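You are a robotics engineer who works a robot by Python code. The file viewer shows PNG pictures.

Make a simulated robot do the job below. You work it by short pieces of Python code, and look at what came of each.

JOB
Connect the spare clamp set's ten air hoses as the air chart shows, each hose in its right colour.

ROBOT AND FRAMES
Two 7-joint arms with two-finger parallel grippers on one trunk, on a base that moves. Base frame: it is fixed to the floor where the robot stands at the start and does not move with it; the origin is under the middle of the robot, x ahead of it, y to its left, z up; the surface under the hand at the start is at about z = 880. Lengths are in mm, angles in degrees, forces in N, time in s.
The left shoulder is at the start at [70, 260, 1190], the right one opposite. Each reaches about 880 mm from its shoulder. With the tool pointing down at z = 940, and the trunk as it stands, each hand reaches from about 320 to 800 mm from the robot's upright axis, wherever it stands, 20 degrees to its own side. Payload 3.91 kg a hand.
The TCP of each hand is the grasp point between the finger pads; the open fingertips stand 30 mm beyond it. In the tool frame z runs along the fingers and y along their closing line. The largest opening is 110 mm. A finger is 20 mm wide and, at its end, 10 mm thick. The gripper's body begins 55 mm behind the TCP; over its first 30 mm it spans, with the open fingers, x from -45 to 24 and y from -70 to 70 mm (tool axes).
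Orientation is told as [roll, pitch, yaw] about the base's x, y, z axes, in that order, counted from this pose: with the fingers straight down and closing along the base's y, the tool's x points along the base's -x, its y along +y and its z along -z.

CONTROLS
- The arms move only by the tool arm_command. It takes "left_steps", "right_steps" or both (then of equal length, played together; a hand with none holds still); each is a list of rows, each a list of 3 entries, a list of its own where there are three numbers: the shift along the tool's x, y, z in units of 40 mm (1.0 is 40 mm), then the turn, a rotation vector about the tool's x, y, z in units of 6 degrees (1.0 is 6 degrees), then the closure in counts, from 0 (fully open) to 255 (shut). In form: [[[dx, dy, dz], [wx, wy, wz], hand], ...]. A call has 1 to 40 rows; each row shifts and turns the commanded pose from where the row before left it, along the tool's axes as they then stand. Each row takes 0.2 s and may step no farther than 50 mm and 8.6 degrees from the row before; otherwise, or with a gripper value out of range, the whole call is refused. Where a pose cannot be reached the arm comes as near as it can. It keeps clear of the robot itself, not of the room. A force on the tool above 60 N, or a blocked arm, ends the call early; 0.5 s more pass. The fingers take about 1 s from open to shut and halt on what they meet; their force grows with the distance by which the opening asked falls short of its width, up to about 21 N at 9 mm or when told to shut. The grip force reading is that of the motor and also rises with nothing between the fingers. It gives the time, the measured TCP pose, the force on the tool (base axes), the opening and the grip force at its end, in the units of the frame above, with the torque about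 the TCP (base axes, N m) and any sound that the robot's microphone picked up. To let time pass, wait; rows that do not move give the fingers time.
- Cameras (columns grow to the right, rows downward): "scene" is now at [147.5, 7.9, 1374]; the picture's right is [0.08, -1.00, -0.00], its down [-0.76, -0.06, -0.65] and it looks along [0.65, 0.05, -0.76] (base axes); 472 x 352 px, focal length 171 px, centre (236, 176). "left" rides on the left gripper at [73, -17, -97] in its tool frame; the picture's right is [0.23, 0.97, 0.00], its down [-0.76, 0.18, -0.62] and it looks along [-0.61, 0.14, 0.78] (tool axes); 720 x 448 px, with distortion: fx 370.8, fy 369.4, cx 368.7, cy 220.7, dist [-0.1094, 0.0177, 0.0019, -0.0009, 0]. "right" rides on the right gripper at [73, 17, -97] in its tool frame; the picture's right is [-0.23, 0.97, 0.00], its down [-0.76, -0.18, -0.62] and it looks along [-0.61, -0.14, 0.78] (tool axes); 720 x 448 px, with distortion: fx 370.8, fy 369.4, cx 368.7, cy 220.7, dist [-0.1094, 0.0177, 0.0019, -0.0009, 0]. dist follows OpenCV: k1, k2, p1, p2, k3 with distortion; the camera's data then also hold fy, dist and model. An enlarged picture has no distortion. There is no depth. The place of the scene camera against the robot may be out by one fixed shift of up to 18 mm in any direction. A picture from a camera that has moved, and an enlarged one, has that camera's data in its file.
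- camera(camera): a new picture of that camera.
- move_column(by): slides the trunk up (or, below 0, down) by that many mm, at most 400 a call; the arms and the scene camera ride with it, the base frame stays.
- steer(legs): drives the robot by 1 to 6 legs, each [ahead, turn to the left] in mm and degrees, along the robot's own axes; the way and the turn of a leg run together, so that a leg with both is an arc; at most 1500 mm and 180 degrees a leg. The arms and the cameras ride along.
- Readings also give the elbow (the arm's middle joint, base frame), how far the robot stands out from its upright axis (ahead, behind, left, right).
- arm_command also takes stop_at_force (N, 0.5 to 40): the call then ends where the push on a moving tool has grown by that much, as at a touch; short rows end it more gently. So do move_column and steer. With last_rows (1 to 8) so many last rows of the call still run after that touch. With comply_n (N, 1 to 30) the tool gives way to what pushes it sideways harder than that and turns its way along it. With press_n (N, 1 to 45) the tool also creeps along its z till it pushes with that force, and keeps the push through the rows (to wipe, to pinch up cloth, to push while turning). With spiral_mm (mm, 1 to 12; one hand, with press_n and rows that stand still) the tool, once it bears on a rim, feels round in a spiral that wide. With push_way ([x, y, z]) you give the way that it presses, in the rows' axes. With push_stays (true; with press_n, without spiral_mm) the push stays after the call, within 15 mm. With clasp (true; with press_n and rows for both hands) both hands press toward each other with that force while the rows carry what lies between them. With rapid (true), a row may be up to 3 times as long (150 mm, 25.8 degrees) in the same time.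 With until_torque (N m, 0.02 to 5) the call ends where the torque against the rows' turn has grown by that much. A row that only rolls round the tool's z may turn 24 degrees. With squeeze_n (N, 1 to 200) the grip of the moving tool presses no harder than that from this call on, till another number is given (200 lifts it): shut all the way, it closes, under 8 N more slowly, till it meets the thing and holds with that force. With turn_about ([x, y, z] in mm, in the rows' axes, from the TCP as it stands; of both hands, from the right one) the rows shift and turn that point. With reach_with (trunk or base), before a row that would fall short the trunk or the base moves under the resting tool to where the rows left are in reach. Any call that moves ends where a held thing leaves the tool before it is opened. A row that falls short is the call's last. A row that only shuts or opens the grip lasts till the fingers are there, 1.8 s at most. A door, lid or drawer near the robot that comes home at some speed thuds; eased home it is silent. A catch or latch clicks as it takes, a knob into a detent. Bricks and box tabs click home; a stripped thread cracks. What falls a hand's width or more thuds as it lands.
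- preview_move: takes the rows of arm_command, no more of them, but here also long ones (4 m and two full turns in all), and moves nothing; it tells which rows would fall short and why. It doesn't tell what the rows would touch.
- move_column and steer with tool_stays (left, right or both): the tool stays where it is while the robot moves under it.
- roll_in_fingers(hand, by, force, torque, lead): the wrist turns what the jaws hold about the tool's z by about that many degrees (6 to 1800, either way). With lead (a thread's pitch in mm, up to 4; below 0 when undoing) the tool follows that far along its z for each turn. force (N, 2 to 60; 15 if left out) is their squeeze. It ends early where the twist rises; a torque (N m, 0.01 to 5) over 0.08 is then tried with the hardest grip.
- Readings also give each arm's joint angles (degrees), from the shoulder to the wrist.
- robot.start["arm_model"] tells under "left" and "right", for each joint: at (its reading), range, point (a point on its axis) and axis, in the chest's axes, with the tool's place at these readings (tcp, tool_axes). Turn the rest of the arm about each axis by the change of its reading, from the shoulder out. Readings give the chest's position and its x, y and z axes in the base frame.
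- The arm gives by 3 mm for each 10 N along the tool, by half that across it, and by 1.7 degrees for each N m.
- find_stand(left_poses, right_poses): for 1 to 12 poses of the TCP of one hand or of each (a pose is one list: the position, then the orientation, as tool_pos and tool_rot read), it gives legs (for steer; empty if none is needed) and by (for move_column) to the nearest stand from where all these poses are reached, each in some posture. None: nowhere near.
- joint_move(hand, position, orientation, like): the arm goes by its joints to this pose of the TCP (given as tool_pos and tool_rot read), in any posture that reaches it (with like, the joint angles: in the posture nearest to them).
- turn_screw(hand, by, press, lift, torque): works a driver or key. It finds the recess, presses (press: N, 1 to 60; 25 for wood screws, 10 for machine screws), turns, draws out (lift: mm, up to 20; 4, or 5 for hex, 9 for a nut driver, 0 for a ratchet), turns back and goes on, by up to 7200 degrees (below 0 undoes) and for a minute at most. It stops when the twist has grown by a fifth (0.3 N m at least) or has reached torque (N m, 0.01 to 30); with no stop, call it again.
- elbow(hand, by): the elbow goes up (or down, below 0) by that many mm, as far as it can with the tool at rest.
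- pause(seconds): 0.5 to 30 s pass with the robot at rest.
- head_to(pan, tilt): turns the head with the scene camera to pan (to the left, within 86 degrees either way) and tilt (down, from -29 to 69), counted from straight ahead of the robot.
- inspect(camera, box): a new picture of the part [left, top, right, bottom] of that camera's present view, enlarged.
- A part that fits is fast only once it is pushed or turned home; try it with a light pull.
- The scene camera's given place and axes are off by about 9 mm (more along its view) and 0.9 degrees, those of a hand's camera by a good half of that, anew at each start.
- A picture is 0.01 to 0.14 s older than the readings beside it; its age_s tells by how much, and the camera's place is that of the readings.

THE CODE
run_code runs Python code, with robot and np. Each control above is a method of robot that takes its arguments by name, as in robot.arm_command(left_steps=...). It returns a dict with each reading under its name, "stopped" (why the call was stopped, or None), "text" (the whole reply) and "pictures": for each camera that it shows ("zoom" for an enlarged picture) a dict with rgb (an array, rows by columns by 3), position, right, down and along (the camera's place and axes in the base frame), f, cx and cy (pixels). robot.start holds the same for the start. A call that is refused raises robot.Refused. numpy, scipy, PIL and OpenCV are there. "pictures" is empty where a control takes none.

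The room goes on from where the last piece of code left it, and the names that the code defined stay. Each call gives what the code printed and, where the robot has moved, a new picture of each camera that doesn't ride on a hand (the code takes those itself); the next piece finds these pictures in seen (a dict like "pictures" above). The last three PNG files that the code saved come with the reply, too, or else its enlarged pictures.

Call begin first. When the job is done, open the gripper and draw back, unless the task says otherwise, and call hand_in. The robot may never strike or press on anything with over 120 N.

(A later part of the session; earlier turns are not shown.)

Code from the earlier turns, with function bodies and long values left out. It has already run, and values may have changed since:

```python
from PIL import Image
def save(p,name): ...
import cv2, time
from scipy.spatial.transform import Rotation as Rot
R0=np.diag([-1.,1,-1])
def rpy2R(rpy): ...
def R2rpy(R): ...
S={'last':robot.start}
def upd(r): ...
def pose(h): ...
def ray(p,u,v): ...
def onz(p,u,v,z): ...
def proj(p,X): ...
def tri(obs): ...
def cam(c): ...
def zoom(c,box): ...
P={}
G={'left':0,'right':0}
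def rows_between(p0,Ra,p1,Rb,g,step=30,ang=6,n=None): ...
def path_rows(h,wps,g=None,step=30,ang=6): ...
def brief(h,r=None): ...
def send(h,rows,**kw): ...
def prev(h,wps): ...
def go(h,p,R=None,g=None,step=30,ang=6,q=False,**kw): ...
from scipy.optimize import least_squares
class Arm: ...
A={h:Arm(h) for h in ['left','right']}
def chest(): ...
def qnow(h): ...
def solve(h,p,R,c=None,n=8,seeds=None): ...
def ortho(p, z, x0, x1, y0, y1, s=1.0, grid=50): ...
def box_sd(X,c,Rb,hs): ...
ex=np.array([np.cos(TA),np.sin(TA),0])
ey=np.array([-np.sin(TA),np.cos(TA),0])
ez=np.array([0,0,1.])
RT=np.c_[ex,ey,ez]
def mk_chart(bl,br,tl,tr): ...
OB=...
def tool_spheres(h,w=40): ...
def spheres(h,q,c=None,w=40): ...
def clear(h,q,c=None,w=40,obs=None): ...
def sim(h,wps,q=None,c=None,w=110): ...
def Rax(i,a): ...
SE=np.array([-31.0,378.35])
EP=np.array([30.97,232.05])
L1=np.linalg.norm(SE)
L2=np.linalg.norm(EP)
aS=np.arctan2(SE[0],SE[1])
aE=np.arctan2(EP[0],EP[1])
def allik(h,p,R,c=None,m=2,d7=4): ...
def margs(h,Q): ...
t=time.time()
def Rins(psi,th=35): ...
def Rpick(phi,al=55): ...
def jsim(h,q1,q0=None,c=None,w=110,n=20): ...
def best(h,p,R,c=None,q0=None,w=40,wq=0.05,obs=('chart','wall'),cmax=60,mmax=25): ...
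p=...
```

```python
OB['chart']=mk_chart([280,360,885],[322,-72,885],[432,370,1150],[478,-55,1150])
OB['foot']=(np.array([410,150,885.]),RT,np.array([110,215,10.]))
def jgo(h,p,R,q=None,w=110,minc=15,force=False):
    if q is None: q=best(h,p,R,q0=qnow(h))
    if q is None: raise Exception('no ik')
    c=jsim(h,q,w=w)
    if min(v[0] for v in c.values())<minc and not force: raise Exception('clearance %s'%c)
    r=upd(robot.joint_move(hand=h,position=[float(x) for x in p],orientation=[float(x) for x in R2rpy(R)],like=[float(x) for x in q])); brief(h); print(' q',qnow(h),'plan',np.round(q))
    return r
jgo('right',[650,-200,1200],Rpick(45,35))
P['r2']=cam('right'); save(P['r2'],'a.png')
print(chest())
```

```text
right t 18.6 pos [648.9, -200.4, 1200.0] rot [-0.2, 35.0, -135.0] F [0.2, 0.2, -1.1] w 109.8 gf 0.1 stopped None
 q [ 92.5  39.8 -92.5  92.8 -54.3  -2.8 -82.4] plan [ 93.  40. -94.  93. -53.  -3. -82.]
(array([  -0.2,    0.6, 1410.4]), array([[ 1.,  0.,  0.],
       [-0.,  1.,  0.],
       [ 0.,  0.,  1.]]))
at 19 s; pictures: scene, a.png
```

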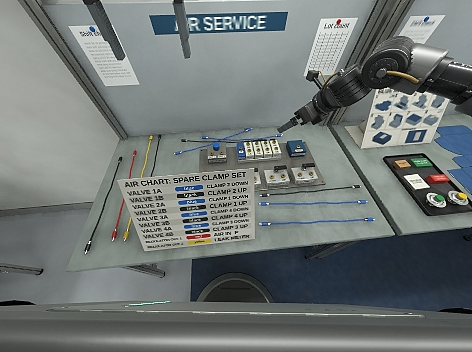

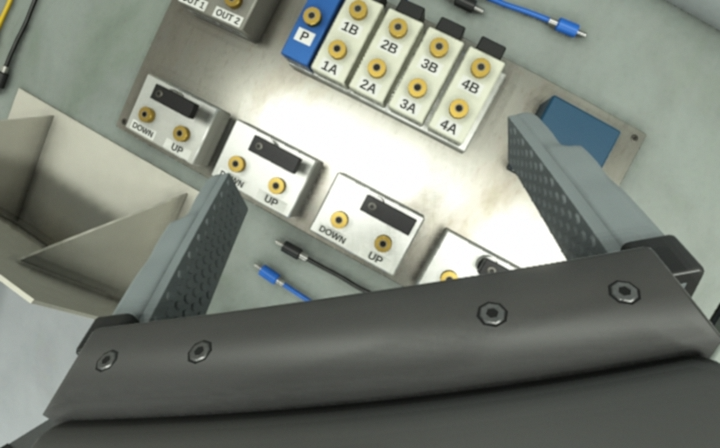

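```python
z1=zoom('right',[230,215,350,290]); save(z1,'a.png')
z2=zoom('right',[300,170,430,260]); save(z2,'b.png')
z3=zoom('right',[470,0,600,80]); save(z3,'c.png')
print([(z['f'],z['rgb'].shape) for z in (z1,z2,z3)])
print({k:v for k,v in P['r2'].items() if k!='rgb'})
```

```text
[(2180.2, (450, 720, 3)), (1838.0, (450, 720, 3)), (1697.5, (450, 720, 3))]
{'position': array([ 663.6, -209. , 1321.9]), 'right': array([ 0.56, -0.82, -0.13]), 'down': array([-0.82, -0.57,  0.07]), 'along': array([-0.14,  0.07, -0.99]), 'f': 370.8, 'cx': 368.7, 'cy': 220.7, 'fy': 369.4, 'dist': array([-0.11,  0.02,  0.  , -0.  ,  0.  ]), 'model': 'radial', 'age_s': 0.024}
at 19 s; pictures: a.png, b.png, c.png
```

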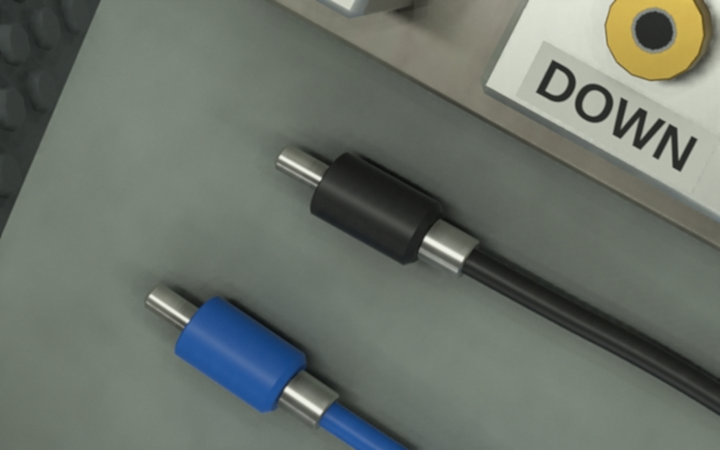

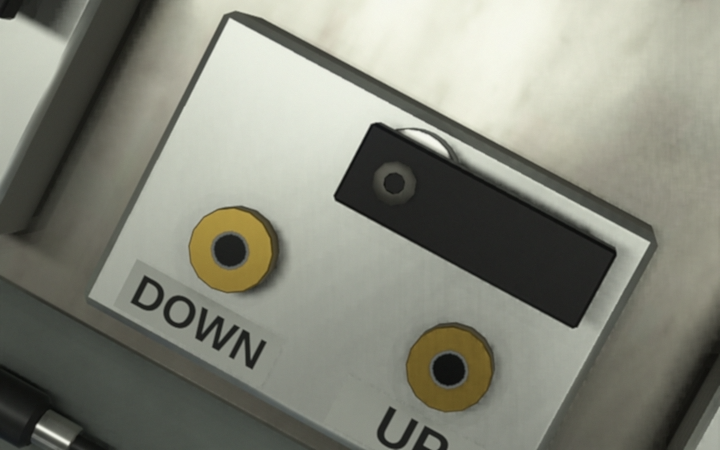

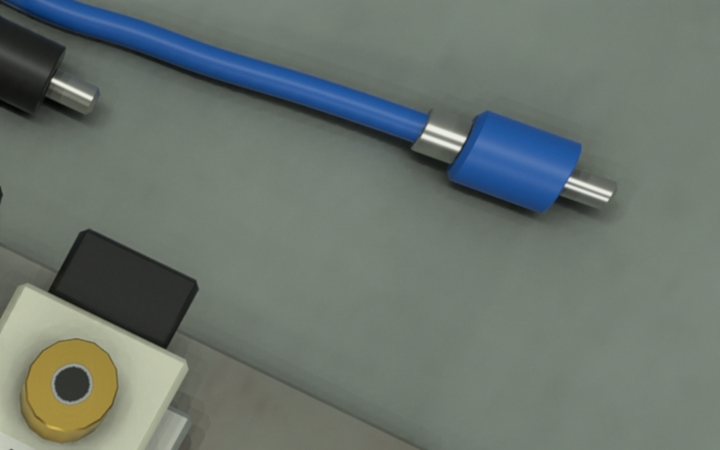

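```python
from scipy import ndimage as ndi
def shot(h):
    p=cam(h); p['tool']=pose(h); p['hand']=h; return p
P['r2']['tool']=pose('right'); P['r2']['hand']='right'
def find_ports(p):
    im=np.asarray(p['rgb']).astype(float); r,g,b=im[...,0],im[...,1],im[...,2]
    m=((r-b)>28)&((g-b)>18)&(r>=g-6)
    lab,n=ndi.label(m); out=[]
    for i,sl in enumerate(ndi.find_objects(lab)):
        mm=lab[sl]==i+1
        if mm.sum()<40: continue
        fill=ndi.binary_fill_holes(mm); hole=fill&~mm
        hl,hn=ndi.label(hole)
        if hn==0: continue
        k=np.argmax(ndi.sum(hole,hl,range(1,hn+1)))+1; hole=hl==k
        if not 0.05<hole.sum()/fill.sum()<0.5: continue
        reg=ndi.binary_dilation(hole,iterations=1); v=r[sl]; lo=v[hole].min(); hi=np.median(v[mm])
        w=np.clip((lo+0.6*(hi-lo))-v,0,None)*reg
        if w.sum()==0: continue
        cy,cx=ndi.center_of_mass(w); out.append((cx+sl[1].start,cy+sl[0].start))
    return np.array(out)
d=find_ports(P['r2']); print(len(d)); 
for u,v in d: print(round(u,1),round(v,1),onz(P['r2'],u,v,935))
V=[P['r2']]
for p,R in [([690,-280,1170],Rpick(10,35)),([700,-120,1170],Rpick(40,45)),([720,-60,1180],Rpick(75,35)),([680,-200,1130],Rpick(90,45)),([620,-300,1130],Rpick(70,60)),([700,-250,1160],Rpick(30,15))]:
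    e,q,c=sim('right',[(p,R)]); print(e,np.round(q),c)
    if e<2 and min(v[0] for v in c.values())>40:
        go('right',p,R); V.append(shot('right')); print(len(find_ports(V[-1])),qnow('right'))
ims=[cv2.resize(v['rgb'],(480,299)) for v in V[1:]]
while len(ims)%3: ims.append(ims[0]*0)
Image.fromarray(np.vstack([np.hstack(ims[i:i+3]) for i in range(0,len(ims),3)])).save('a.png')
```

```text
10
357.4 8.0 [789.83 -44.79 935.  ]
311.1 14.9 [758.31  -5.24 935.  ]
397.5 26.4 [795.03 -92.38 935.  ]
438.7 45.8 [ 800.33 -139.85  935.  ]
480.6 66.4 [ 805.55 -187.35  935.  ]
376.2 66.8 [747.7  -97.66 935.  ]
417.0 86.9 [ 752.87 -145.21  935.  ]
458.6 107.7 [ 758.19 -192.64  935.  ]
143.9 113.7 [561.67 111.06 935.  ]
382.5 243.5 [ 598.02 -207.85  935.  ]
0.0 [ 90.  40. -93.  88. -58. -21. -57.] {'chart': (168, 'tool'), 'foot': (311, 'tool'), 'wall': (281, 'tool'), 'table': (271, 'tool'), 'dev': (211, 'tool')}
right t 20.3 pos [691.5, -279.5, 1168.4] rot [0.3, 35.0, -169.9] F [-0.7, -0.1, 0.3] w 109.8 gf 0.0 stopped None
14 [ 89.4  39.7 -92.6  87.9 -58.2 -21.2 -57.4]
0.0 [ 85.  30. -92.  85. -40. -13. -82.] {'chart': (136, 'tool'), 'foot': (285, 'tool'), 'wall': (234, 'tool'), 'table': (270, 'tool'), 'dev': (210, 'tool')}
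right t 22.0 pos [700.0, -120.0, 1172.0] rot [0.2, 45.2, -139.9] F [-0.4, -1.0, -0.3] w 109.8 gf 0.2 stopped None
9 [ 86.4  30.5 -93.9  85.8 -39.5 -12.8 -81.1]
0.1 [  94.   10. -106.   49.  -48.   31. -113.] {'chart': (141, 'tool'), 'foot': (286, 'tool'), 'wall': (189, 'tool'), 'table': (275, 'tool'), 'dev': (215, 'tool')}
right t 24.0 pos [720.0, -61.1, 1180.1] rot [0.1, 35.0, -105.0] F [-1.2, 0.5, 0.3] w 109.8 gf 0.1 stopped None
12 [  94.2    9.9 -106.4   48.8  -47.8   31.  -112.7]
0.0 [  89.   26. -112.   52.  -41.   50. -135.] {'chart': (154, 'tool'), 'foot': (265, 'tool'), 'wall': (197, 'tool'), 'table': (232, 'tool'), 'dev': (172, 'tool')}
right t 25.7 pos [681.1, -200.3, 1129.6] rot [-0.2, 45.2, -89.9] F [0.2, -0.9, 0.2] w 109.8 gf 0.1 stopped None
12 [  89.2   26.3 -112.5   52.   -39.8   50.6 -134.2]
0.1 [  74.   55.  -91.   80.  -27.   34. -123.] {'chart': (186, 'tool'), 'foot': (274, 'tool'), 'wall': (257, 'tool'), 'table': (232, 'tool'), 'dev': (172, 'tool')}
right t 27.2 pos [617.5, -299.6, 1131.5] rot [0.1, 60.0, -110.0] F [0.2, 0.4, 0.4] w 109.8 gf 0.0 stopped None
11 [  74.9   55.6  -92.6   81.1  -26.5   33.8 -122.4]
0.1 [  95.   24. -102.   60.  -69.    7.  -82.] {'chart': (206, 'tool'), 'foot': (302, 'tool'), 'wall': (223, 'tool'), 'table': (235, 'tool'), 'dev': (175, 'tool')}
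right t 29.9 pos [701.6, -250.1, 1158.8] rot [-0.2, 14.9, -150.1] F [0.6, -0.2, 0.7] w 109.8 gf 0.0 stopped None
13 [  95.    23.6 -101.4   59.2  -69.3    7.1  -82.2]
at 30 s; pictures: scene, a.png
```

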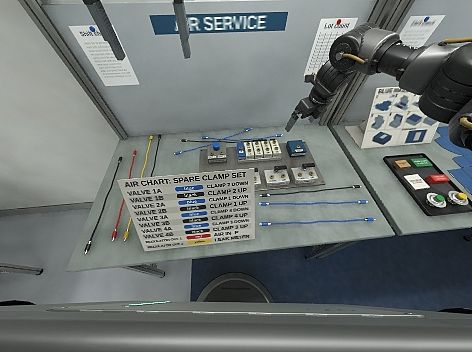

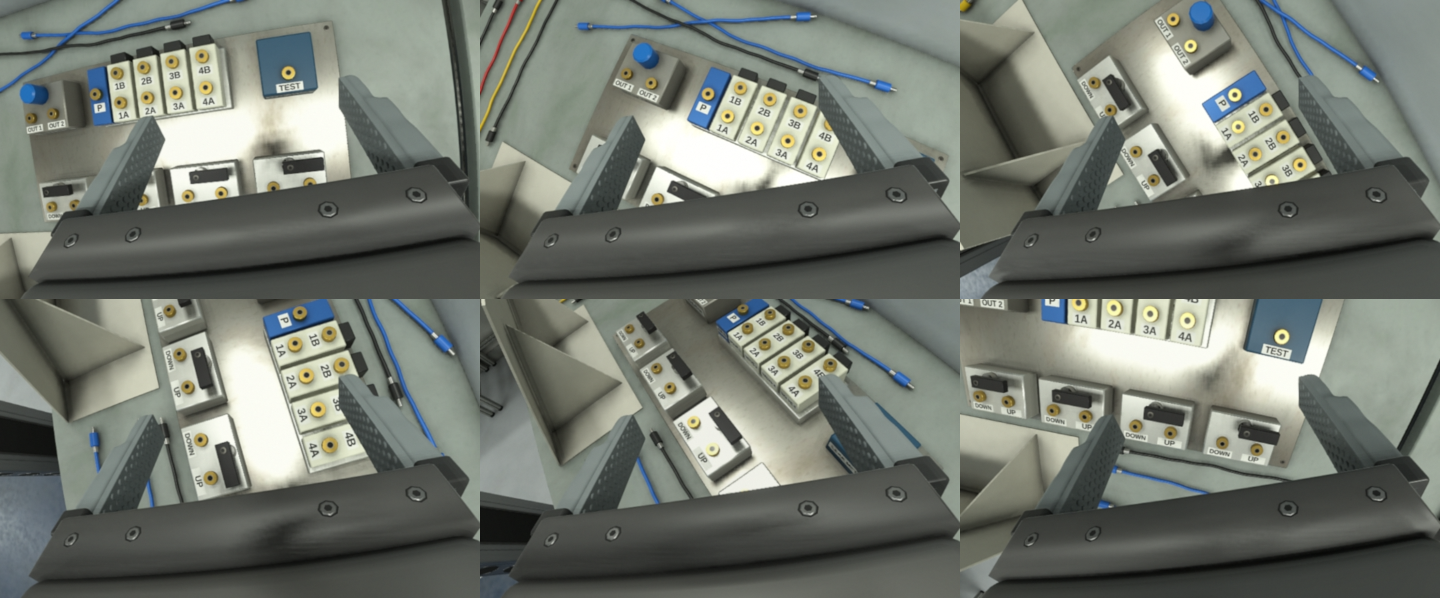

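```python
def T2(a,b,z,o=np.array([747.7,-97.7,0])): return o+ex*a+ey*b+ez*z
PORT={}
for i in range(4):
    PORT[f'{i+1}A']=T2(0,48-48*i,935); PORT[f'{i+1}B']=T2(48,48-48*i,935)
PORT['P']=np.array([758.3,-5.2,935]); PORT['TEST']=np.array([790,-320,935.]); PORT['O1']=np.array([722,140,935.]); PORT['O2']=np.array([728,85,935.])
for i in range(4):
    PORT[f'C{i+1}D']=np.array([561.7,111,935])-ey*i*132.5; PORT[f'C{i+1}U']=np.array([561.7,111,935])-ey*(i*132.5+55)
CAL={'left':np.zeros(6),'right':np.zeros(6),'scene':np.zeros(6)}
def corr(p,d):
    q=dict(p); C=np.c_[p['right'],p['down'],p['along']]; u,_,vt=np.linalg.svd(C); C=u@vt
    q['position']=np.array(p['position'])+C@d[:3]; C=C@Rot.from_rotvec(np.radians(d[3:6])).as_matrix()
    q['right'],q['down'],q['along']=C.T; return q
def match(p,d,thr=24):
    out=[]; det=find_ports(p); pc=corr(p,d)
    for u,v in det:
        o,dd=ray(pc,u,v); ds={k:np.linalg.norm(np.cross(X-o,dd)) for k,X in PORT.items()}
        k=min(ds,key=ds.get)
        if ds[k]<thr: out.append((k,u,v))
    return out
def bundle(views,free_pts=True,hands=('right',)):
    ob=[(i,k,u,v) for i,p in enumerate(views) for k,u,v in match(p,CAL[p['hand']])]
    ks=sorted({o[1] for o in ob}) if free_pts else []
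    def res(x):
        cal=dict(CAL); cal.update({h:x[6*j:6*j+6] for j,h in enumerate(hands)}); n=6*len(hands)
        pts=dict(PORT); pts.update({k:x[n+3*j:n+3*j+3] for j,k in enumerate(ks)})
        cs=[corr(p,cal[p['hand']]) for p in views]
        r=[proj(cs[i],pts[k])-[u,v] for i,k,u,v in ob]
        return np.r_[np.ravel(r),[(pts[k][2]-935)*0.01 for k in ks],x[:n]*0.02]
    x0=np.concatenate([CAL[h] for h in hands]+[PORT[k] for k in ks])
    s=least_squares(res,x0,loss='soft_l1',f_scale=0.7); r=s.fun[:2*len(ob)].reshape(-1,2)
    for j,h in enumerate(hands): CAL[h]=s.x[6*j:6*j+6]
    for j,k in enumerate(ks): PORT[k]=s.x[6*len(hands)+3*j:6*len(hands)+3*j+3]
    print('rms',np.sqrt((r**2).mean()),'n',len(ob),{h:CAL[h] for h in hands})
    for i in range(len(views)):
        rr=r[[o[0]==i for o in ob]]
        if len(rr): print(' view',i,len(rr),rr.mean(0),rr.std(0))
    return ob
ob=bundle(V); ob=bundle(V)
for k in PORT: print(k,PORT[k],RT.T@PORT[k],sum(o[1]==k for o in ob))
```

```text
rms 0.4221028741525465 n 81 {'right': array([-0.32,  3.08, -2.05,  0.2 ,  0.38, -0.47])}
 view 0 10 [-0.3   0.52] [0.28 0.16]
 view 1 14 [-0.06  0.06] [0.2  0.09]
 view 2 9 [-0.14  0.21] [0.21 0.23]
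 view 3 12 [ 0.26 -0.36] [0.11 0.22]
 view 4 12 [-0.44  0.31] [0.11 0.11]
 view 5 11 [ 0.72 -0.73] [0.13 0.42]
 view 6 13 [ 0.03 -0.14] [0.24 0.17]
rms 0.42210291898694624 n 81 {'right': array([-0.32,  3.08, -2.05,  0.2 ,  0.38, -0.47])}
 view 0 10 [-0.3   0.52] [0.28 0.16]
 view 1 14 [-0.06  0.06] [0.2  0.09]
 view 2 9 [-0.14  0.21] [0.21 0.23]
 view 3 12 [ 0.26 -0.36] [0.11 0.22]
 view 4 12 [-0.44  0.31] [0.11 0.11]
 view 5 11 [ 0.72 -0.73] [0.13 0.42]
 view 6 13 [ 0.03 -0.14] [0.24 0.17]
1A [737.52 -58.56 952.88] [ 728.29 -130.25  952.88] 5
1B [783.24 -52.99 952.94] [ 774.33 -129.17  952.94] 5
2A [ 743.28 -103.91  952.41] [ 729.59 -175.94  952.41] 7
2B [788.81 -98.46 952.63] [ 775.44 -174.96  952.63] 6
3A [ 749.06 -149.12  950.97] [ 730.93 -221.51  950.97] 6
3B [ 794.38 -144.03  951.95] [ 776.53 -220.86  951.95] 5
4A [ 754.67 -194.86  950.56] [ 732.05 -267.58  950.56] 6
4B [ 801.23 -188.67  948.49] [ 779.   -265.96  948.49] 3
P [752.54 -15.59 953.08] [747.43 -88.95 953.08] 6
TEST [ 773.9  -311.61  942.32] [ 739.8  -385.64  942.32] 2
O1 [719.76 128.36 946.22] [728.85  57.52 946.22] 3
O2 [725.63  79.02 945.93] [729.88   7.83 945.93] 2
C1D [559.19 106.62 936.59] [566.92  51.54 936.59] 3
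C1U [565.57  53.54 935.67] [568.09  -1.91 935.67] 4
C2D [575.6  -25.5  936.05] [570.37 -81.55 936.05] 4
C2U [582.1  -78.84 935.86] [ 571.63 -135.27  935.86] 3
C3D [ 589.89 -156.54  930.64] [ 571.8  -213.36  930.64] 4
C3U [ 596.64 -210.61  930.22] [ 573.24 -267.83  930.22] 5
C4D [ 607.87 -290.06  935.  ] [ 576.67 -347.99  935.  ] 1
C4U [ 614.54 -343.17  935.  ] [ 578.12 -401.51  935.  ] 1
at 30 s; pictures: none, as the robot has not moved
```

```python
def zat(h,X,base=None,size=120):
    # zoom round 3D point X
    base=base or shot(h); u,v=proj(corr(base,CAL[h]),X); H,W=base['rgb'].shape[:2]
    w=size; hh=size*H/W
    if not(5<u<W-5 and 5<v<H-5): return None
    l=np.clip(u-w/2,0,W-w); t=np.clip(v-hh/2,0,H-hh)
    z=zoom(h,[l,t,l+w,t+hh]); z['hand']=h
    if h!='scene': z['tool']=pose(h)
    return z
def hole(z,X,d,tol=9):
    pc=corr(z,d); u,v=proj(pc,X); dist=np.dot(X-pc['position'],pc['along']); s=z['f']/dist
    im=cv2.GaussianBlur(np.asarray(z['rgb']).astype('float32'),(0,0),1.0); r,g,b=im[...,0],im[...,1],im[...,2]
    yel=((r-b)>0.25*r)&(r>60)&(r>=g-8)
    R_=int(16*s); u0,v0=int(max(u-R_,0)),int(max(v-R_,0)); sl=(slice(v0,int(v+R_)),slice(u0,int(u+R_)))
    if yel[sl].sum()<30: return None
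    ry=np.median(r[sl][yel[sl]]); dark=r[sl]<0.55*ry
    lab,n=ndi.label(dark); bestc=None
    for i in range(1,n+1):
        m=lab==i; a=m.sum()/s/s
        if not 6<a<50: continue
        if m[0].any() or m[-1].any() or m[:,0].any() or m[:,-1].any(): continue
        ring=ndi.binary_dilation(m,iterations=max(2,int(2.2*s)))&~ndi.binary_dilation(m,iterations=max(1,int(1.2*s)))
        if yel[sl][ring].mean()<0.75: continue
        cy,cx=ndi.center_of_mass(m); cx+=u0+.5; cy+=v0+.5; e=np.hypot(cx-u,cy-v)/s
        if e<tol and (bestc is None or e<bestc[2]): bestc=(cx,cy,e)
    return bestc
def survey(h,names=None):
    base=shot(h); out=[]; todo=set(names or PORT)
    for k in list(names or PORT):
        if k not in todo: continue
        u,v=proj(corr(base,CAL[h]),PORT[k])
        if v>300: continue
        z=zat(h,PORT[k],base,size=200)
        if z is None: continue
        todo.discard(k)
        for k2 in [k]+list(todo):
            u,v=proj(corr(z,CAL[h]),PORT[k2])
            if 20<u<700 and 20<v<430:
                c=hole(z,PORT[k2],CAL[h])
                if c: out.append((k2,{a:b for a,b in z.items() if a!='rgb'},c[0],c[1])); todo.discard(k2)
    return out
def still(h,n=3,**kw): return send(h,[[[0,0,0],[0,0,0],G[h]]]*n,**kw)
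OBS=[]
t=time.time(); o=survey('right'); print(len(o),time.time()-t); OBS.append(o)
for p,R in [([700,-200,1100],Rpick(85,45)),([700,-60,1110],Rpick(70,35)),([720,-150,1100],Rpick(20,35)),([640,-300,1090],Rpick(20,50))]:
    e,q,c=sim('right',[(p,R)]); print(e,np.round(q),c)
    if e<2 and min(v[0] for v in c.values())>40:
        go('right',p,R,q=True); still('right'); o=survey('right'); OBS.append(o); print([x[0] for x in o])
for p,R in [([600,-330,1080],Rins(45,10)),([620,-350,1060],Rins(80,20)),([720,-280,1060],Rins(85,15)),([600,-180,1080],Rins(20,10))]:
    q=best('right',p,R,q0=qnow('right')); print(p,q,None if q is None else jsim('right',q))
```

```text
13 4.692304611206055
0.1 [  84.   23. -109.   43.  -42.   49. -136.] {'chart': (197, 'tool'), 'foot': (248, 'tool'), 'wall': (220, 'tool'), 'table': (202, 'tool'), 'dev': (142, 'tool')}
['1A', '2A', '1B', '2B', '3A', '4A', 'C1U', 'C2D', 'C2U', 'C3D', 'C3U']
0.0 [  85.   14.  -98.   56.  -47.   16. -112.] {'chart': (133, 'tool'), 'foot': (218, 'tool'), 'wall': (210, 'tool'), 'table': (204, 'tool'), 'dev': (144, 'tool')}
['1A', '2A', '1B', 'P', 'O2', 'C1D', 'C1U', 'C2D', 'C2U']
0.0 [ 81.  23. -91.  73. -51. -22. -69.] {'chart': (133, 'tool'), 'foot': (223, 'tool'), 'wall': (210, 'tool'), 'table': (201, 'tool'), 'dev': (141, 'tool')}
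['1A', '2A', 'P', '1B', '2B', '3A', '4A', '3B', '4B', 'TEST', 'O1', 'O2']
0.0 [ 70.  54. -92. 101. -22. -28. -85.] {'chart': (142, 'tool'), 'foot': (242, 'tool'), 'wall': (253, 'tool'), 'table': (193, 'tool'), 'dev': (133, 'tool')}
['1A', '3A', '2A', '1B', '2B', 'P', '3B', '4B', '4A', 'TEST', 'O1', 'O2', 'C1U', 'C2D', 'C3U']
[600, -330, 1080] [  94.19   39.98 -113.51   83.71  -59.56    5.5    90.  ] {'chart': (197, 'tool'), 'foot': (265, 'tool'), 'wall': (314, 'tool'), 'table': (130, 'tool'), 'dev': (70, 'tool')}
[620, -350, 1060] [  88.48   40.12 -110.97   67.07  -55.84   22.63   42.  ] {'chart': (208, 'tool'), 'foot': (264, 'tool'), 'wall': (308, 'tool'), 'table': (111, 'tool'), 'dev': (51, 'tool')}
[720, -280, 1060] [ 63.01   5.69  20.74  26.92 -37.3  -91.75 -62.  ] {'chart': (208, 'tool'), 'foot': (266, 'tool'), 'wall': (131, 'tool'), 'table': (159, 'tool'), 'dev': (99, 'tool')}
[600, -180, 1080] [  98.04   20.45 -120.85   87.83  -55.48    1.12  138.  ] {'chart': (91, 'tool'), 'foot': (166, 'tool'), 'wall': (307, 'tool'), 'table': (129, 'tool'), 'dev': (69, 'tool')}
at 41 s; pictures: scene, 103_zoom.png, 104_zoom.png, 105_zoom.png
```

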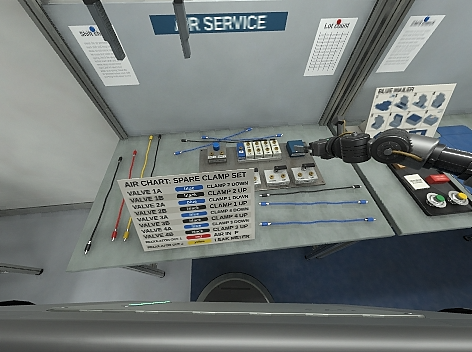

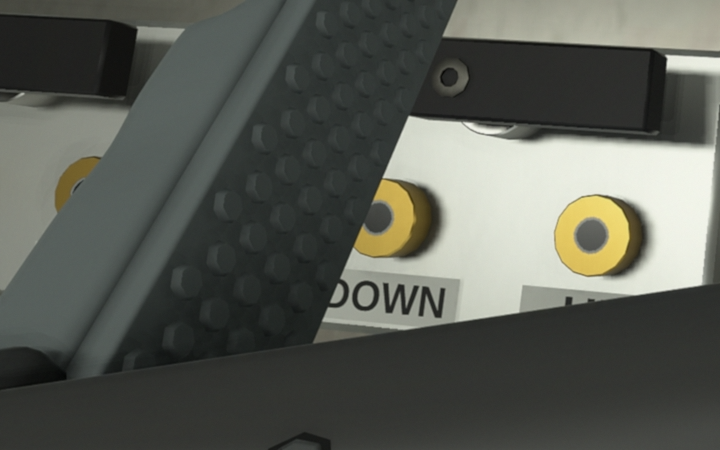

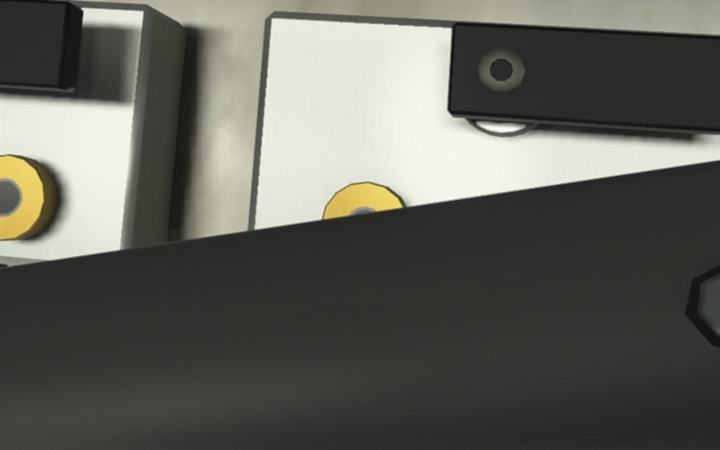

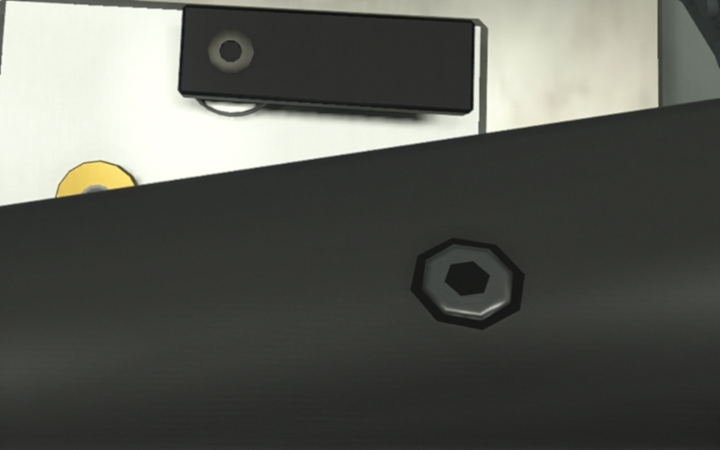

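```python
def tiny(): Image.new('RGB',(8,8)).save('t.png')
for p,R in [([600,-330,1080],Rins(45,10)),([620,-420,1060],Rins(80,20)),([600,-180,1080],Rins(20,10)),([500,-350,1060],Rins(10,5))]:
    jgo('right',p,R); still('right'); o=survey('right'); OBS.append(o); print([x[0] for x in o])
def bundle2(OBS,hands=('right',),struct=True,pv=True):
    ob=[(i,)+x for i,o in enumerate(OBS) for x in o]; ks=sorted({o[1] for o in ob}); n=6*len(hands); m=n+3*len(ks)
    def res(x):
        cal=dict(CAL); cal.update({h:x[6*j:6*j+6] for j,h in enumerate(hands)})
        pts={k:x[n+3*j:n+3*j+3] for j,k in enumerate(ks)}; r=[]
        for i,k,z,u,v in ob:
            pc=corr(z,cal[z['hand']]+(x[m+6*i:m+6*i+6] if pv else 0)); r.append((proj(pc,pts[k])-[u,v])*np.linalg.norm(pts[k]-pc['position'])/z['f']/0.1)
        e=[]
        if struct:
            for grp in ([k for k in ks if k[0] in '1234'],[k for k in ks if k[0]=='C'],[k for k in ks if k[0]=='O']):
                zz=np.array([pts[k][2] for k in grp]); e+=list((zz-zz.mean())/0.1) if len(zz) else []
        return np.r_[np.ravel(r),e,x[:n]*0.1,(x[m:].reshape(-1,6)/[.5,.5,.5,.1,.1,.1]).ravel()]
    x0=np.concatenate([CAL[h] for h in hands]+[PORT[k] for k in ks]+[np.zeros(6*len(OBS) if pv else 0)])
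    s=least_squares(res,x0,loss='soft_l1',f_scale=2,max_nfev=25); r=s.fun[:2*len(ob)].reshape(-1,2)*0.1
    for j,h in enumerate(hands): CAL[h]=s.x[6*j:6*j+6]
    for j,k in enumerate(ks): PORT[k]=s.x[n+3*j:n+3*j+3]
    print('rms mm',np.sqrt((r**2).mean()),'n',len(ob),{h:CAL[h] for h in hands})
    if pv: print(s.x[m:].reshape(-1,6))
    return ob
ob=bundle2(OBS)
TA=np.arctan2(*( (PORT['C4U']-PORT['C1D'])[[0,1]]*[1,-1])); print(np.degrees(TA))
RP=Rot.from_rotvec([0,0,TA]).as_matrix()
for k in PORT: print(k,PORT[k],RP.T@(PORT[k]-PORT['1A']),sum(o[1]==k for o in ob))
tiny()
```

```text
right t 45.0 pos [599.1, -331.4, 1080.1] rot [0.1, -10.2, 45.1] F [0.1, -0.1, 0.1] w 109.8 gf 0.1 stopped None
 q [  94.5   40.2 -113.4   83.9  -59.7    5.7   89.9] plan [  94.   40. -114.   84.  -60.    5.   90.]
['3A', '2A', '4B', '4A', 'TEST', 'C1D', 'C1U', 'C2D', 'C3U', 'C4D', 'C4U']
right t 47.5 pos [620.4, -420.0, 1060.0] rot [0.1, -20.2, 80.2] F [-0.1, 0.2, 0.0] w 109.8 gf 0.1 stopped None
 q [  90.1   41.8 -117.7   58.2  -54.7   31.4   33.7] plan [  90.   42. -118.   58.  -55.   31.   34.]
['4B', '3A', '2A', '3B', '4A', 'C2U', 'C3D', 'C3U', 'C4D', 'C4U']
right t 50.7 pos [601.3, -179.4, 1078.7] rot [-0.1, -10.0, 20.0] F [0.3, 0.0, 0.4] w 109.8 gf 0.1 stopped None
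 q [  96.3   21.2 -116.9   87.1  -58.8   -0.2  136.4] plan [  98.   20. -121.   88.  -55.    1.  138.]
['1A', '2A', '1B', '2B', 'P', '3A', '4B', '3B', '4A', 'O1', 'C1U', 'C2D', 'C2U', 'C3D', 'C3U', 'C4D', 'C4U']
right t 53.0 pos [500.4, -350.6, 1060.6] rot [0.1, -4.9, 9.9] F [0.3, -0.4, 0.8] w 109.8 gf 0.1 stopped None
 q [  96.7   47.3 -120.2  105.8  -60.9   -5.8  136.7] plan [ 100.   46. -126.  106.  -57.   -5.  138.]
['C2U', 'C4D', 'C4U']
rms mm 0.060031561823741246 n 101 {'right': array([-0.4 ,  2.08, -1.79, -0.06,  0.47, -0.38])}
[[-0.44 -0.51 -0.21  0.07 -0.03  0.04]
 [ 0.18  0.   -0.56  0.04 -0.01 -0.07]
 [-0.52 -0.58 -0.38  0.12 -0.25  0.02]
 [-0.05 -0.05 -0.51  0.07 -0.15 -0.15]
 [-0.55 -0.78  0.49  0.09 -0.07 -0.03]
 [ 0.44  0.29 -0.41 -0.23  0.17  0.06]
 [ 0.1   0.82  1.7  -0.12  0.12  0.  ]
 [ 0.58  0.1   0.   -0.05  0.19  0.04]
 [ 0.17  0.07  0.2  -0.05  0.01  0.06]]
6.944593369759119
1A [737.78 -58.8  952.06] [0. 0. 0.] 6
1B [783.27 -53.27 952.12] [45.83 -0.01  0.05] 5
2A [ 743.3  -104.34  952.02] [ -0.03 -45.87  -0.04] 8
2B [788.85 -98.81 952.07] [ 45.86 -45.89   0.01] 4
3A [ 748.84 -149.91  952.02] [ -0.03 -91.78  -0.04] 7
3B [ 794.37 -144.37  952.06] [ 45.84 -91.78   0.  ] 4
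4A [ 754.38 -195.47  952.  ] [  -0.05 -137.67   -0.06] 7
4B [ 799.8  -189.93  952.04] [  45.71 -137.67   -0.02] 5
P [752.56 -15.88 952.21] [19.87 40.82  0.14] 4
TEST [ 773.57 -311.61  943.72] [   4.96 -255.29   -8.34] 4
O1 [719.78 128.66 944.57] [  4.8  188.26  -7.49] 3
O2 [725.89  79.12 944.57] [  4.88 138.34  -7.49] 3
C1D [558.78 107.46 934.04] [-157.58  186.68  -18.02] 3
C1U [565.28  53.99 934.01] [-157.6   132.82  -18.05] 6
C2D [574.95 -25.29 933.91] [-157.58   52.95  -18.16] 6
C2U [581.49 -78.8  933.96] [-157.55   -0.96  -18.1 ] 6
C3D [ 591.24 -158.17  934.43] [-157.48  -80.93  -17.63] 4
C3U [ 597.62 -211.54  933.84] [-157.6  -134.68  -18.22] 6
C4D [ 607.25 -290.69  933.8 ] [-157.61 -214.41  -18.27] 5
C4U [ 613.79 -344.15  933.73] [-157.58 -268.27  -18.33] 5
at 54 s; pictures: scene, t.png
```

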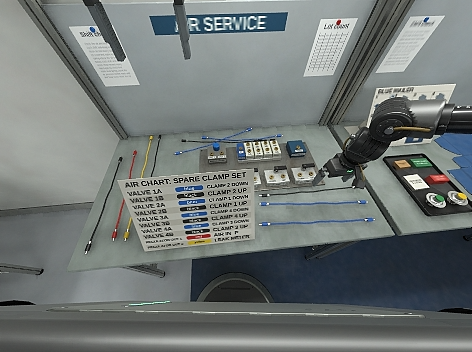

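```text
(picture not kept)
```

```python
ex,ey=RP[:,0].copy(),RP[:,1].copy(); RT=RP.copy()
def PL(u,v,z): return PORT['1A']*[1,1,0]+ex*u+ey*v+ez*z
def C(p): return corr(p,CAL[p['hand']])
jgo('right',[600,-580,1250],Rpick(0,30)); still('right'); P['r3']=shot('right')
ortho(C(P['r3']),882,350,1050,-900,-250,s=1.0).save('a.png')
print(best('right',[430,-150,1010],Rpick(93,55)))
jgo('right',[430,-150,1010],Rpick(93,55)); still('right'); P['r4']=shot('right'); save(P['r4'],'b.png')
```

```text
right t 58.2 pos [599.4, -580.2, 1248.4] rot [-0.2, 30.1, 179.6] F [-0.1, -0.3, -0.2] w 109.8 gf 0.0 stopped None
 q [ 113.1   67.5 -111.3   81.5  -62.2    1.3  -74.9] plan [ 117.   67. -117.   82.  -60.    3.  -74.]
[  38.38   45.9   -59.58  101.73  -52.2    10.01 -146.  ]
right t 61.2 pos [430.4, -149.5, 1010.3] rot [0.1, 54.8, -87.0] F [-0.3, 0.3, 0.4] w 109.8 gf 0.1 stopped None
 q [  67.5   48.9 -108.   105.   -18.8   15.5 -133.6] plan [  67.   48. -109.  104.  -18.   16. -134.]
at 62 s; pictures: scene, a.png, b.png
```

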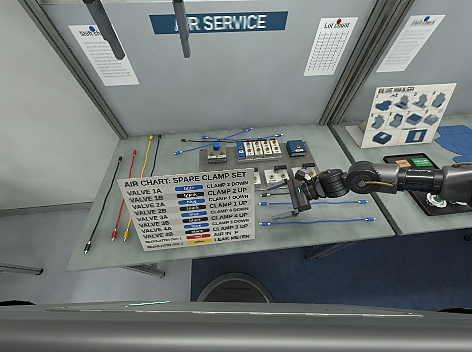

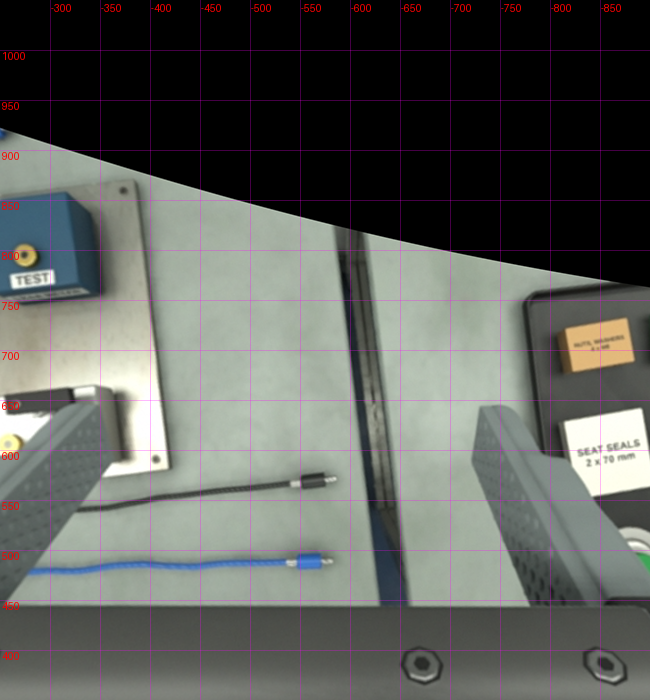

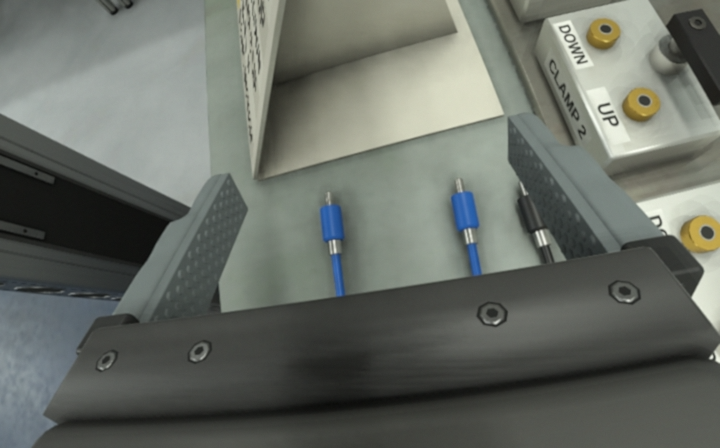

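```python
DIM=dict(rb=7.0,lb=11.0,rs=3.0,ls=10.0,rf=4.5,lf=10.0)
def model_pts(pc,c,a,D,tpl=None):
    # returns template list (part,kind,param) -> 3D pts and 3D tangents
    v=pc['position']-c; vp=v-a*(v@a); d=np.linalg.norm(vp); e1=vp/d; e2=np.cross(a,e1)
    segs={'b':(-D['lb'],D['lb'],D['rb']),'s':(D['lb'],D['lb']+D['ls'],D['rs']),'f':(-D['lb']-D['lf'],-D['lb'],D['rf'])}
    if tpl is None:
        tpl=[]; sc=v@a
        for k,n in (('b',12),('s',6),('f',5)):
            s0,s1,r=segs[k]
            for sg in (-1,1):
                for t in np.linspace(.1,.9,n): tpl.append((k,0,sg,t))
        for k,end in (('b',0),('b',1),('s',1),('f',0)):
            for ph in np.linspace(-165,180,24): tpl.append((k,1,end,np.radians(ph)))
    X=[];T=[]
    for k,kind,sg,t in tpl:
        s0,s1,r=segs[k]
        if kind==0:
            cs=r/d; X.append(c+a*(s0+(s1-s0)*t)+r*(cs*e1+sg*np.sqrt(1-cs*cs)*e2)); T.append(a)
        else:
            X.append(c+a*(s1 if sg else s0)+r*(np.cos(t)*e1+np.sin(t)*e2)); T.append(-np.sin(t)*e1+np.cos(t)*e2)
    return tpl,np.array(X),np.array(T),segs
def visible(pc,c,a,X,segs,hand=None):
    d=pc['position']-X; d/=np.linalg.norm(d,axis=1)[:,None]
    ts=np.arange(0.6,40,0.6)[None,:,None]; Y=X[:,None,:]+d[:,None,:]*ts
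    s=(Y-c)@a; rr=np.linalg.norm(Y-c-s[...,None]*a,axis=-1); hid=np.zeros(len(X),bool)
    for s0,s1,r in list(segs.values())+[(-40,segs['f'][0],3)]:
        hid|=((s>s0+.1)&(s<s1-.1)&(rr<r-.12)).any(1)
    if hand is not None:
        (tp,tR),w=hand; ts=np.arange(0.6,90,1.0)[None,:,None]; Y=(X[:,None,:]+d[:,None,:]*ts-tp)@tR
        hid|=((np.abs(Y[...,0])<10.8)&(Y[...,2]<31)&(np.abs(Y[...,1])>w/2-.8)&(np.abs(Y[...,1])<w/2+14)).any(1)
        hid|=((Y[...,0]<26)&(Y[...,0]>-45)&(Y[...,2]<-53)).any(1)
    return ~hid
def perp(a):
    b=np.cross(a,[0,0,1.]) if abs(a[2])<.9 else np.cross(a,[1.,0,0]); b/=np.linalg.norm(b); return b,np.cross(a,b)
def prep(z):
    if '_g' not in z:
        im=np.sqrt(np.asarray(z['rgb']).astype('float32')+4); im=cv2.GaussianBlur(im,(0,0),1.2)
        z['_g']=(cv2.Sobel(im,-1,1,0)/8,cv2.Sobel(im,-1,0,1)/8)
    return z['_g']
def samp(z,uv,n):
    gx,gy=prep(z); m=(uv-0.5).astype('float32'); sh=m.shape[:-1]; m=m.reshape(-1,sh[-1],2)
    X=cv2.remap(gx,m[...,0],m[...,1],cv2.INTER_LINEAR).reshape(sh+(3,)); Y=cv2.remap(gy,m[...,0],m[...,1],cv2.INTER_LINEAR).reshape(sh+(3,))
    gn=np.linalg.norm(X*n[...,0:1]+Y*n[...,1:2],axis=-1); gt=np.linalg.norm(-X*n[...,1:2]+Y*n[...,0:1],axis=-1)
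    return np.clip(gn-0.7*gt,0,None)
def contour(z,c,a,D):
    pc=C(z); tpl,X,T,segs=model_pts(pc,c,a,D)
    vis=visible(pc,c,a,X,segs,(z['tool'],z['w']) if 'w' in z else None)
    uv=proj(pc,X); t=proj(pc,X+0.05*T)-uv; t/=np.linalg.norm(t,axis=1)[:,None]+1e-9; n=np.c_[-t[:,1],t[:,0]]
    H,W=z['rgb'].shape[:2]; vis&=(uv[:,0]>3)&(uv[:,0]<W-3)&(uv[:,1]>3)&(uv[:,1]<H-3)
    return pc,[x for x,v in zip(tpl,vis) if v],uv[vis],n[vis],z['f']/np.dot(c-pc['position'],pc['along'])
def fitplug(zs,c,a,prior=None,dims=(),rng_mm=(2.5,1.8,1.2,0.8,0.5,0.4),coarse=8):
    c=np.array(c,float); a=np.array(a,float); a/=np.linalg.norm(a); D=dict(DIM); cinit,ainit=c.copy(),a.copy()
    if coarse:
        offs=[]
        for z in zs:
            pc,tpl,uv,n,s=contour(z,c,a,D); g=np.arange(-coarse,coarse+.01,0.4)*s; O=np.stack(np.meshgrid(g,g),-1).reshape(-1,2)
            e=np.max([samp(z,uv[None]+O[:,None]+k*s*n[None],np.broadcast_to(n,(len(O),)+n.shape)) for k in (-.5,-.25,0,.25,.5)],axis=0)
            o=O[np.argmax(np.minimum(e,0.35).mean(1))]; offs.append((pc,)+tuple(proj(pc,c)+o))
        if len(zs)>1: c=tri(offs)[0]
        else:
            o,d=ray(*offs[0]); c=o+d*np.linalg.norm(c-o)
    for rg in rng_mm:
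        M=[]
        for z in zs:
            pc,tpl,uv,n,s=contour(z,c,a,D)
            if len(tpl)<5: continue
            k=np.arange(-rg*s,rg*s+.01,0.5); e=samp(z,uv[:,None]+k[None,:,None]*n[:,None],np.broadcast_to(n[:,None],(len(n),len(k),2)))
            j=(e*np.exp(-0.7*(k/(rg*s))**2)).argmax(1); st=e[np.arange(len(n)),j]; w=np.clip((st-0.05)/0.25,0,1)*((j>0)&(j<len(k)-1))
            M.append((pc,tpl,uv+k[j,None]*n,n,w,s))
        b1,b2=perp(a)
        def un(x):
            aa=a+b1*x[3]*.05+b2*x[4]*.05; DD=dict(D); DD.update({k:D[k]+x[5+i] for i,k in enumerate(dims)}); return c+x[:3],aa/np.linalg.norm(aa),DD
        def res(x):
            cc,aa,DD=un(x); r=[((proj(pc,model_pts(pc,cc,aa,DD,tpl)[1])-m)*n).sum(1)/s*w/(rg*0.2) for pc,tpl,m,n,w,s in M]
            r.append((cc-cinit)*0.03); r.append((aa-ainit)*1.0)
            if prior: r.append(prior(cc,aa))
            return np.concatenate(r)
        sol=least_squares(res,np.zeros(5+len(dims)),loss='cauchy',max_nfev=8,diff_step=None); c,a,D=un(sol.x)
    ww=np.concatenate([m[4] for m in M]); good=((np.abs(sol.fun[:len(ww)])<2.5*np.maximum(ww,1e-3))&(ww>.3)).mean()
    return c,a,D,good
def overlay(z,c,a,D=None,scale=1.0):
    im=np.asarray(z['rgb']).copy(); pc,tpl,uv,n,s=contour(z,c,a,D or DIM)
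    for u,v in uv: cv2.circle(im,(int(u),int(v)),2,(0,255,0),-1)
    return cv2.resize(im,None,fx=scale,fy=scale,interpolation=cv2.INTER_AREA) if scale!=1 else im
def show(ims,name='a.png',cols=2):
    H=max(i.shape[0] for i in ims); W=max(i.shape[1] for i in ims)
    ims=[np.pad(i,((0,H-i.shape[0]),(0,W-i.shape[1]),(0,0))) for i in ims]; cols=min(cols,len(ims))
    while len(ims)%cols: ims.append(ims[0]*0)
    Image.fromarray(np.vstack([np.hstack(ims[i:i+cols]) for i in range(0,len(ims),cols)])).save(name)
def width(h): return S['last'][h+'_gripper_width']
def zplug(h,c,size=150):
    z=zat(h,c,size=size)
    if z is not None and h!='scene': z['w']=width(h)
    return z
def flatplug(p,stem,back,z=888):
    s=onz(C(p),*stem,z); b=onz(C(p),*back,z); a=s-b; return (s+b)/2,a/np.linalg.norm(a)
c1,a1=flatplug(P['r4'],(459,178),(472,243)); c2,a2=flatplug(P['r4'],(329,191),(335,254))
z1=zplug('right',c1); z2=zplug('right',c2)
go('right',[470,-220,960],Rpick(93,55),q=True); still('right')
z1b=zplug('right',c1); z2b=zplug('right',c2)
t=time.time()
f1=fitplug([z1,z1b],c1,a1,dims=('rb','lb','rs','ls','rf','lf')); f2=fitplug([z2,z2b],c2,a2,dims=('rb','lb','rs','ls','rf','lf')); print(f1);print(f2,time.time()-t)
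show([overlay(z,*f[:3],0.7) for z,f in ((z1,f1),(z1b,f1),(z2,f2),(z2b,f2))])
```

```text
(array([ 474.34, -119.87,  888.51]), array([-0.03,  1.  ,  0.01]), {'rb': np.float64(7.4039055024729965), 'lb': np.float64(12.300875363912754), 'rs': np.float64(2.9206069963526495), 'ls': np.float64(11.221846486885374), 'rf': np.float64(4.345165963307898), 'lf': np.float64(8.98172231329639)}, np.float64(0.7962962962962963))
(array([ 384.37, -116.14,  888.36]), array([-0.05,  1.  ,  0.07]), {'rb': np.float64(7.347539680022909), 'lb': np.float64(11.796947467605385), 'rs': np.float64(1.9005260650838707), 'ls': np.float64(11.38661079261827), 'rf': np.float64(3.659049933936534), 'lf': np.float64(9.380814107797534)}, np.float64(0.7336448598130841)) 4.232403993606567
at 64 s; pictures: scene, a.png
```

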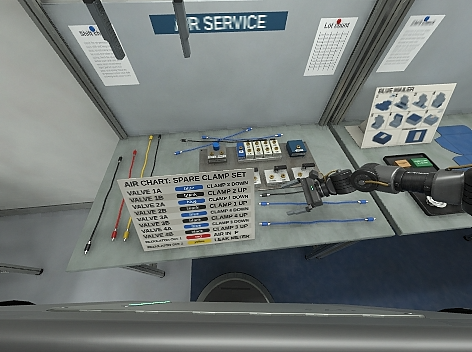

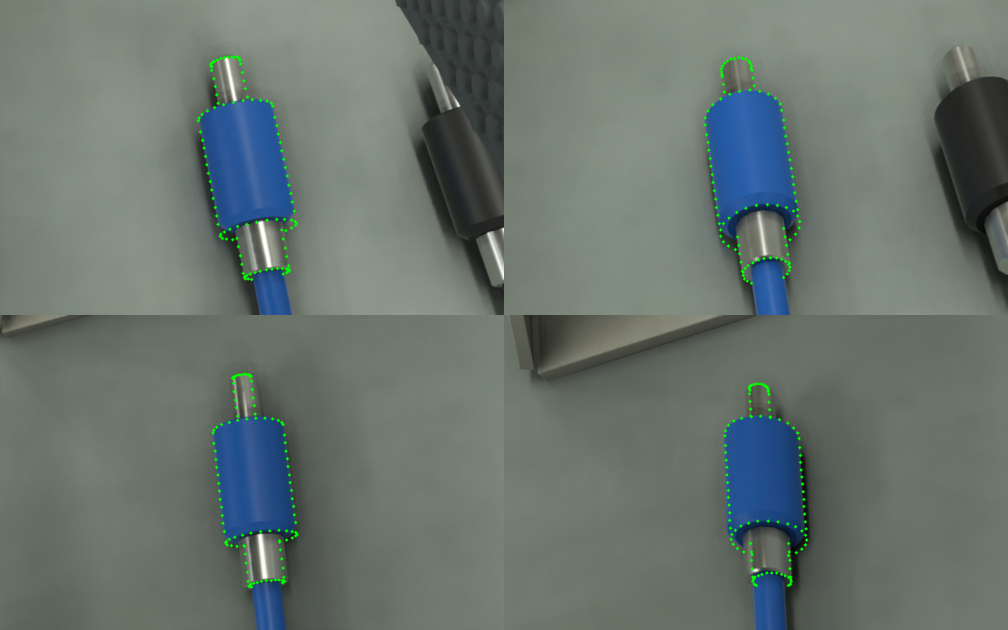

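```python
DIM=dict(rb=7.4,lb=12.0,rs=3.0,ls=11.3,rf=4.4,lf=9.0,lc=2.2,rc=6.0)
def model_pts(pc,c,a,D,tpl=None):
    v=pc['position']-c; vp=v-a*(v@a); d=np.linalg.norm(vp); e1=vp/d; e2=np.cross(a,e1)
    segs={'b':(-D['lb']+D['lc'],D['lb'],D['rb']),'c':(-D['lb'],-D['lb']+D['lc'],D['rc']),'s':(D['lb'],D['lb']+D['ls'],D['rs']),'f':(-D['lb']-D['lf'],-D['lb'],D['rf'])}
    if tpl is None:
        tpl=[]
        for k,n in (('b',12),('s',6),('f',5)):
            for sg in (-1,1):
                for t in np.linspace(.1,.9,n): tpl.append((k,0,sg,t))
        for k,end,n in (('c',0,20),('b',1,32),('s',1,16),('f',0,16)):
            for ph in np.linspace(-180,180,n,endpoint=False): tpl.append((k,1,end,np.radians(ph)))
    sg3=np.array([segs[t[0]] for t in tpl]); K=np.array([t[1:] for t in tpl],float); s0,s1,r=sg3.T; kind,sg,t=K.T
    cs=np.where(kind==0,r/d,np.cos(t)); sn=np.where(kind==0,sg*np.sqrt(1-(r/d)**2),np.sin(t)); s=np.where(kind==0,s0+(s1-s0)*t,np.where(sg>0,s1,s0))
    X=c+s[:,None]*a+r[:,None]*(cs[:,None]*e1+sn[:,None]*e2); T=np.where(kind[:,None]==0,a,-sn[:,None]*e1+cs[:,None]*e2)
    return tpl,X,T,segs
f1=fitplug([z1,z1b],f1[0],f1[1],dims=('rb','lb','ls','lf','rc'),coarse=0,rng_mm=(1,.8,.5,.4)); f2=fitplug([z2,z2b],f2[0],a2,dims=('rb','lb','ls','lf','rc'),coarse=0,rng_mm=(1,.8,.5,.4)); print(f1);print(f2)
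show([overlay(z,*f[:3])[40:420,230:490] for z,f in ((z1,f1),(z1b,f1),(z2,f2),(z2b,f2))],cols=4)
```

```text
(array([ 474.35, -119.64,  888.5 ]), array([-0.03,  1.  ,  0.01]), {'rb': np.float64(7.400431837103409), 'lb': np.float64(12.06236114240419), 'rs': 3.0, 'ls': np.float64(11.19145747452038), 'rf': 4.4, 'lf': np.float64(9.459021957151997), 'lc': 2.2, 'rc': np.float64(5.829992149592394)}, np.float64(0.8020833333333334))
(array([ 384.45, -116.43,  888.89]), array([-0.07,  1.  , -0.01]), {'rb': np.float64(7.411131058188686), 'lb': np.float64(11.88839223051076), 'rs': 3.0, 'ls': np.float64(11.410523117910172), 'rf': 4.4, 'lf': np.float64(9.884539312331132), 'lc': 2.2, 'rc': np.float64(5.9084622011000665)}, np.float64(0.7604166666666666))
at 64 s; pictures: a.png
```

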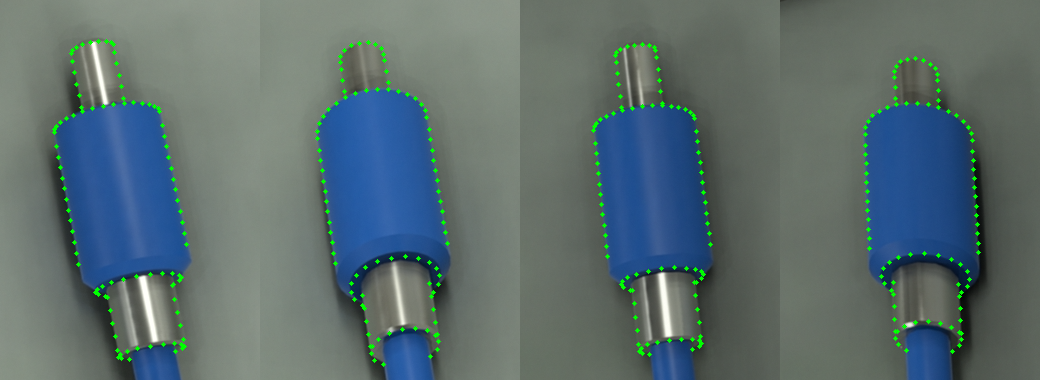

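```python
DIM=dict(rb=7.43,lb=12.0,rs=3.0,ls=11.3,rf=4.4,lf=9.7,lc=2.2,rc=5.9)
ZT=881.0
def cnt(w): return int(np.clip(round(255*(1-w/110)),0,255))
def grip(h,w,n=1,**kw):
    g=255 if w<=0 else cnt(w); return send(h,[[[0,0,0],[0,0,0],g]]*n,**kw)
def az(a): return np.degrees(np.arctan2(a[1],a[0]))
def fine(h,p,R=None,n=2,tol=0.6,**kw):
    for i in range(n):
        p0,Ra=pose(h)
        if np.linalg.norm(p0-p)<tol and (R is None or np.degrees(Rot.from_matrix(Ra.T@R).magnitude())<0.4): break
        send(h,path_rows(h,[(p,R)],step=15,ang=4)+[[[0,0,0],[0,0,0],G[h]]],**kw)
c,a=f2[0],f2[1]; phi=az(a); u=np.array([np.cos(np.radians(phi)),np.sin(np.radians(phi)),0]); R=Rpick(phi)
pg=c-u*18.5; pg[2]=ZT+25.4
print(sim('right',[(pg+[0,0,40],R),(pg,R)],w=34))
go('right',pg+[0,0,40],R,g=cnt(34)); fine('right',pg+[0,0,12],R); brief('right'); print(pg)
z=zplug('right',c,size=200); f=fitplug([z],c,a,coarse=4,prior=lambda c,a:np.array([(c[2]-888.5)*2,a[2]*30])); print(f)
show([overlay(z,*f[:3],0.7),cv2.resize(cam('right')['rgb'],None,fx=.7,fy=.7)])
```

```text
(0.0, array([  54.78,   42.86, -110.4 ,   94.86,  -11.44,   15.46, -142.86]), {'chart': (46, 'tool'), 'foot': (46, 'tool'), 'wall': (476, 'tool'), 'table': (10, 'tool'), 'dev': (53, 'tool')})
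right t 65.5 pos [384.7, -134.7, 946.2] rot [0.0, 55.2, -86.0] F [0.0, 0.4, -0.2] w 33.7 gf 0.0 stopped None
right t 66.9 pos [383.8, -135.7, 920.7] rot [-0.1, 54.7, -86.5] F [0.0, 0.9, -0.3] w 33.7 gf 0.1 stopped None
[ 385.67 -134.89  906.4 ]
(array([ 383.93, -116.22,  887.58]), array([-0.06,  1.  , -0.02]), {'rb': 7.43, 'lb': 12.0, 'rs': 3.0, 'ls': 11.3, 'rf': 4.4, 'lf': 9.7, 'lc': 2.2, 'rc': 5.9}, np.float64(0.78125))
at 67 s; pictures: scene, a.png
```

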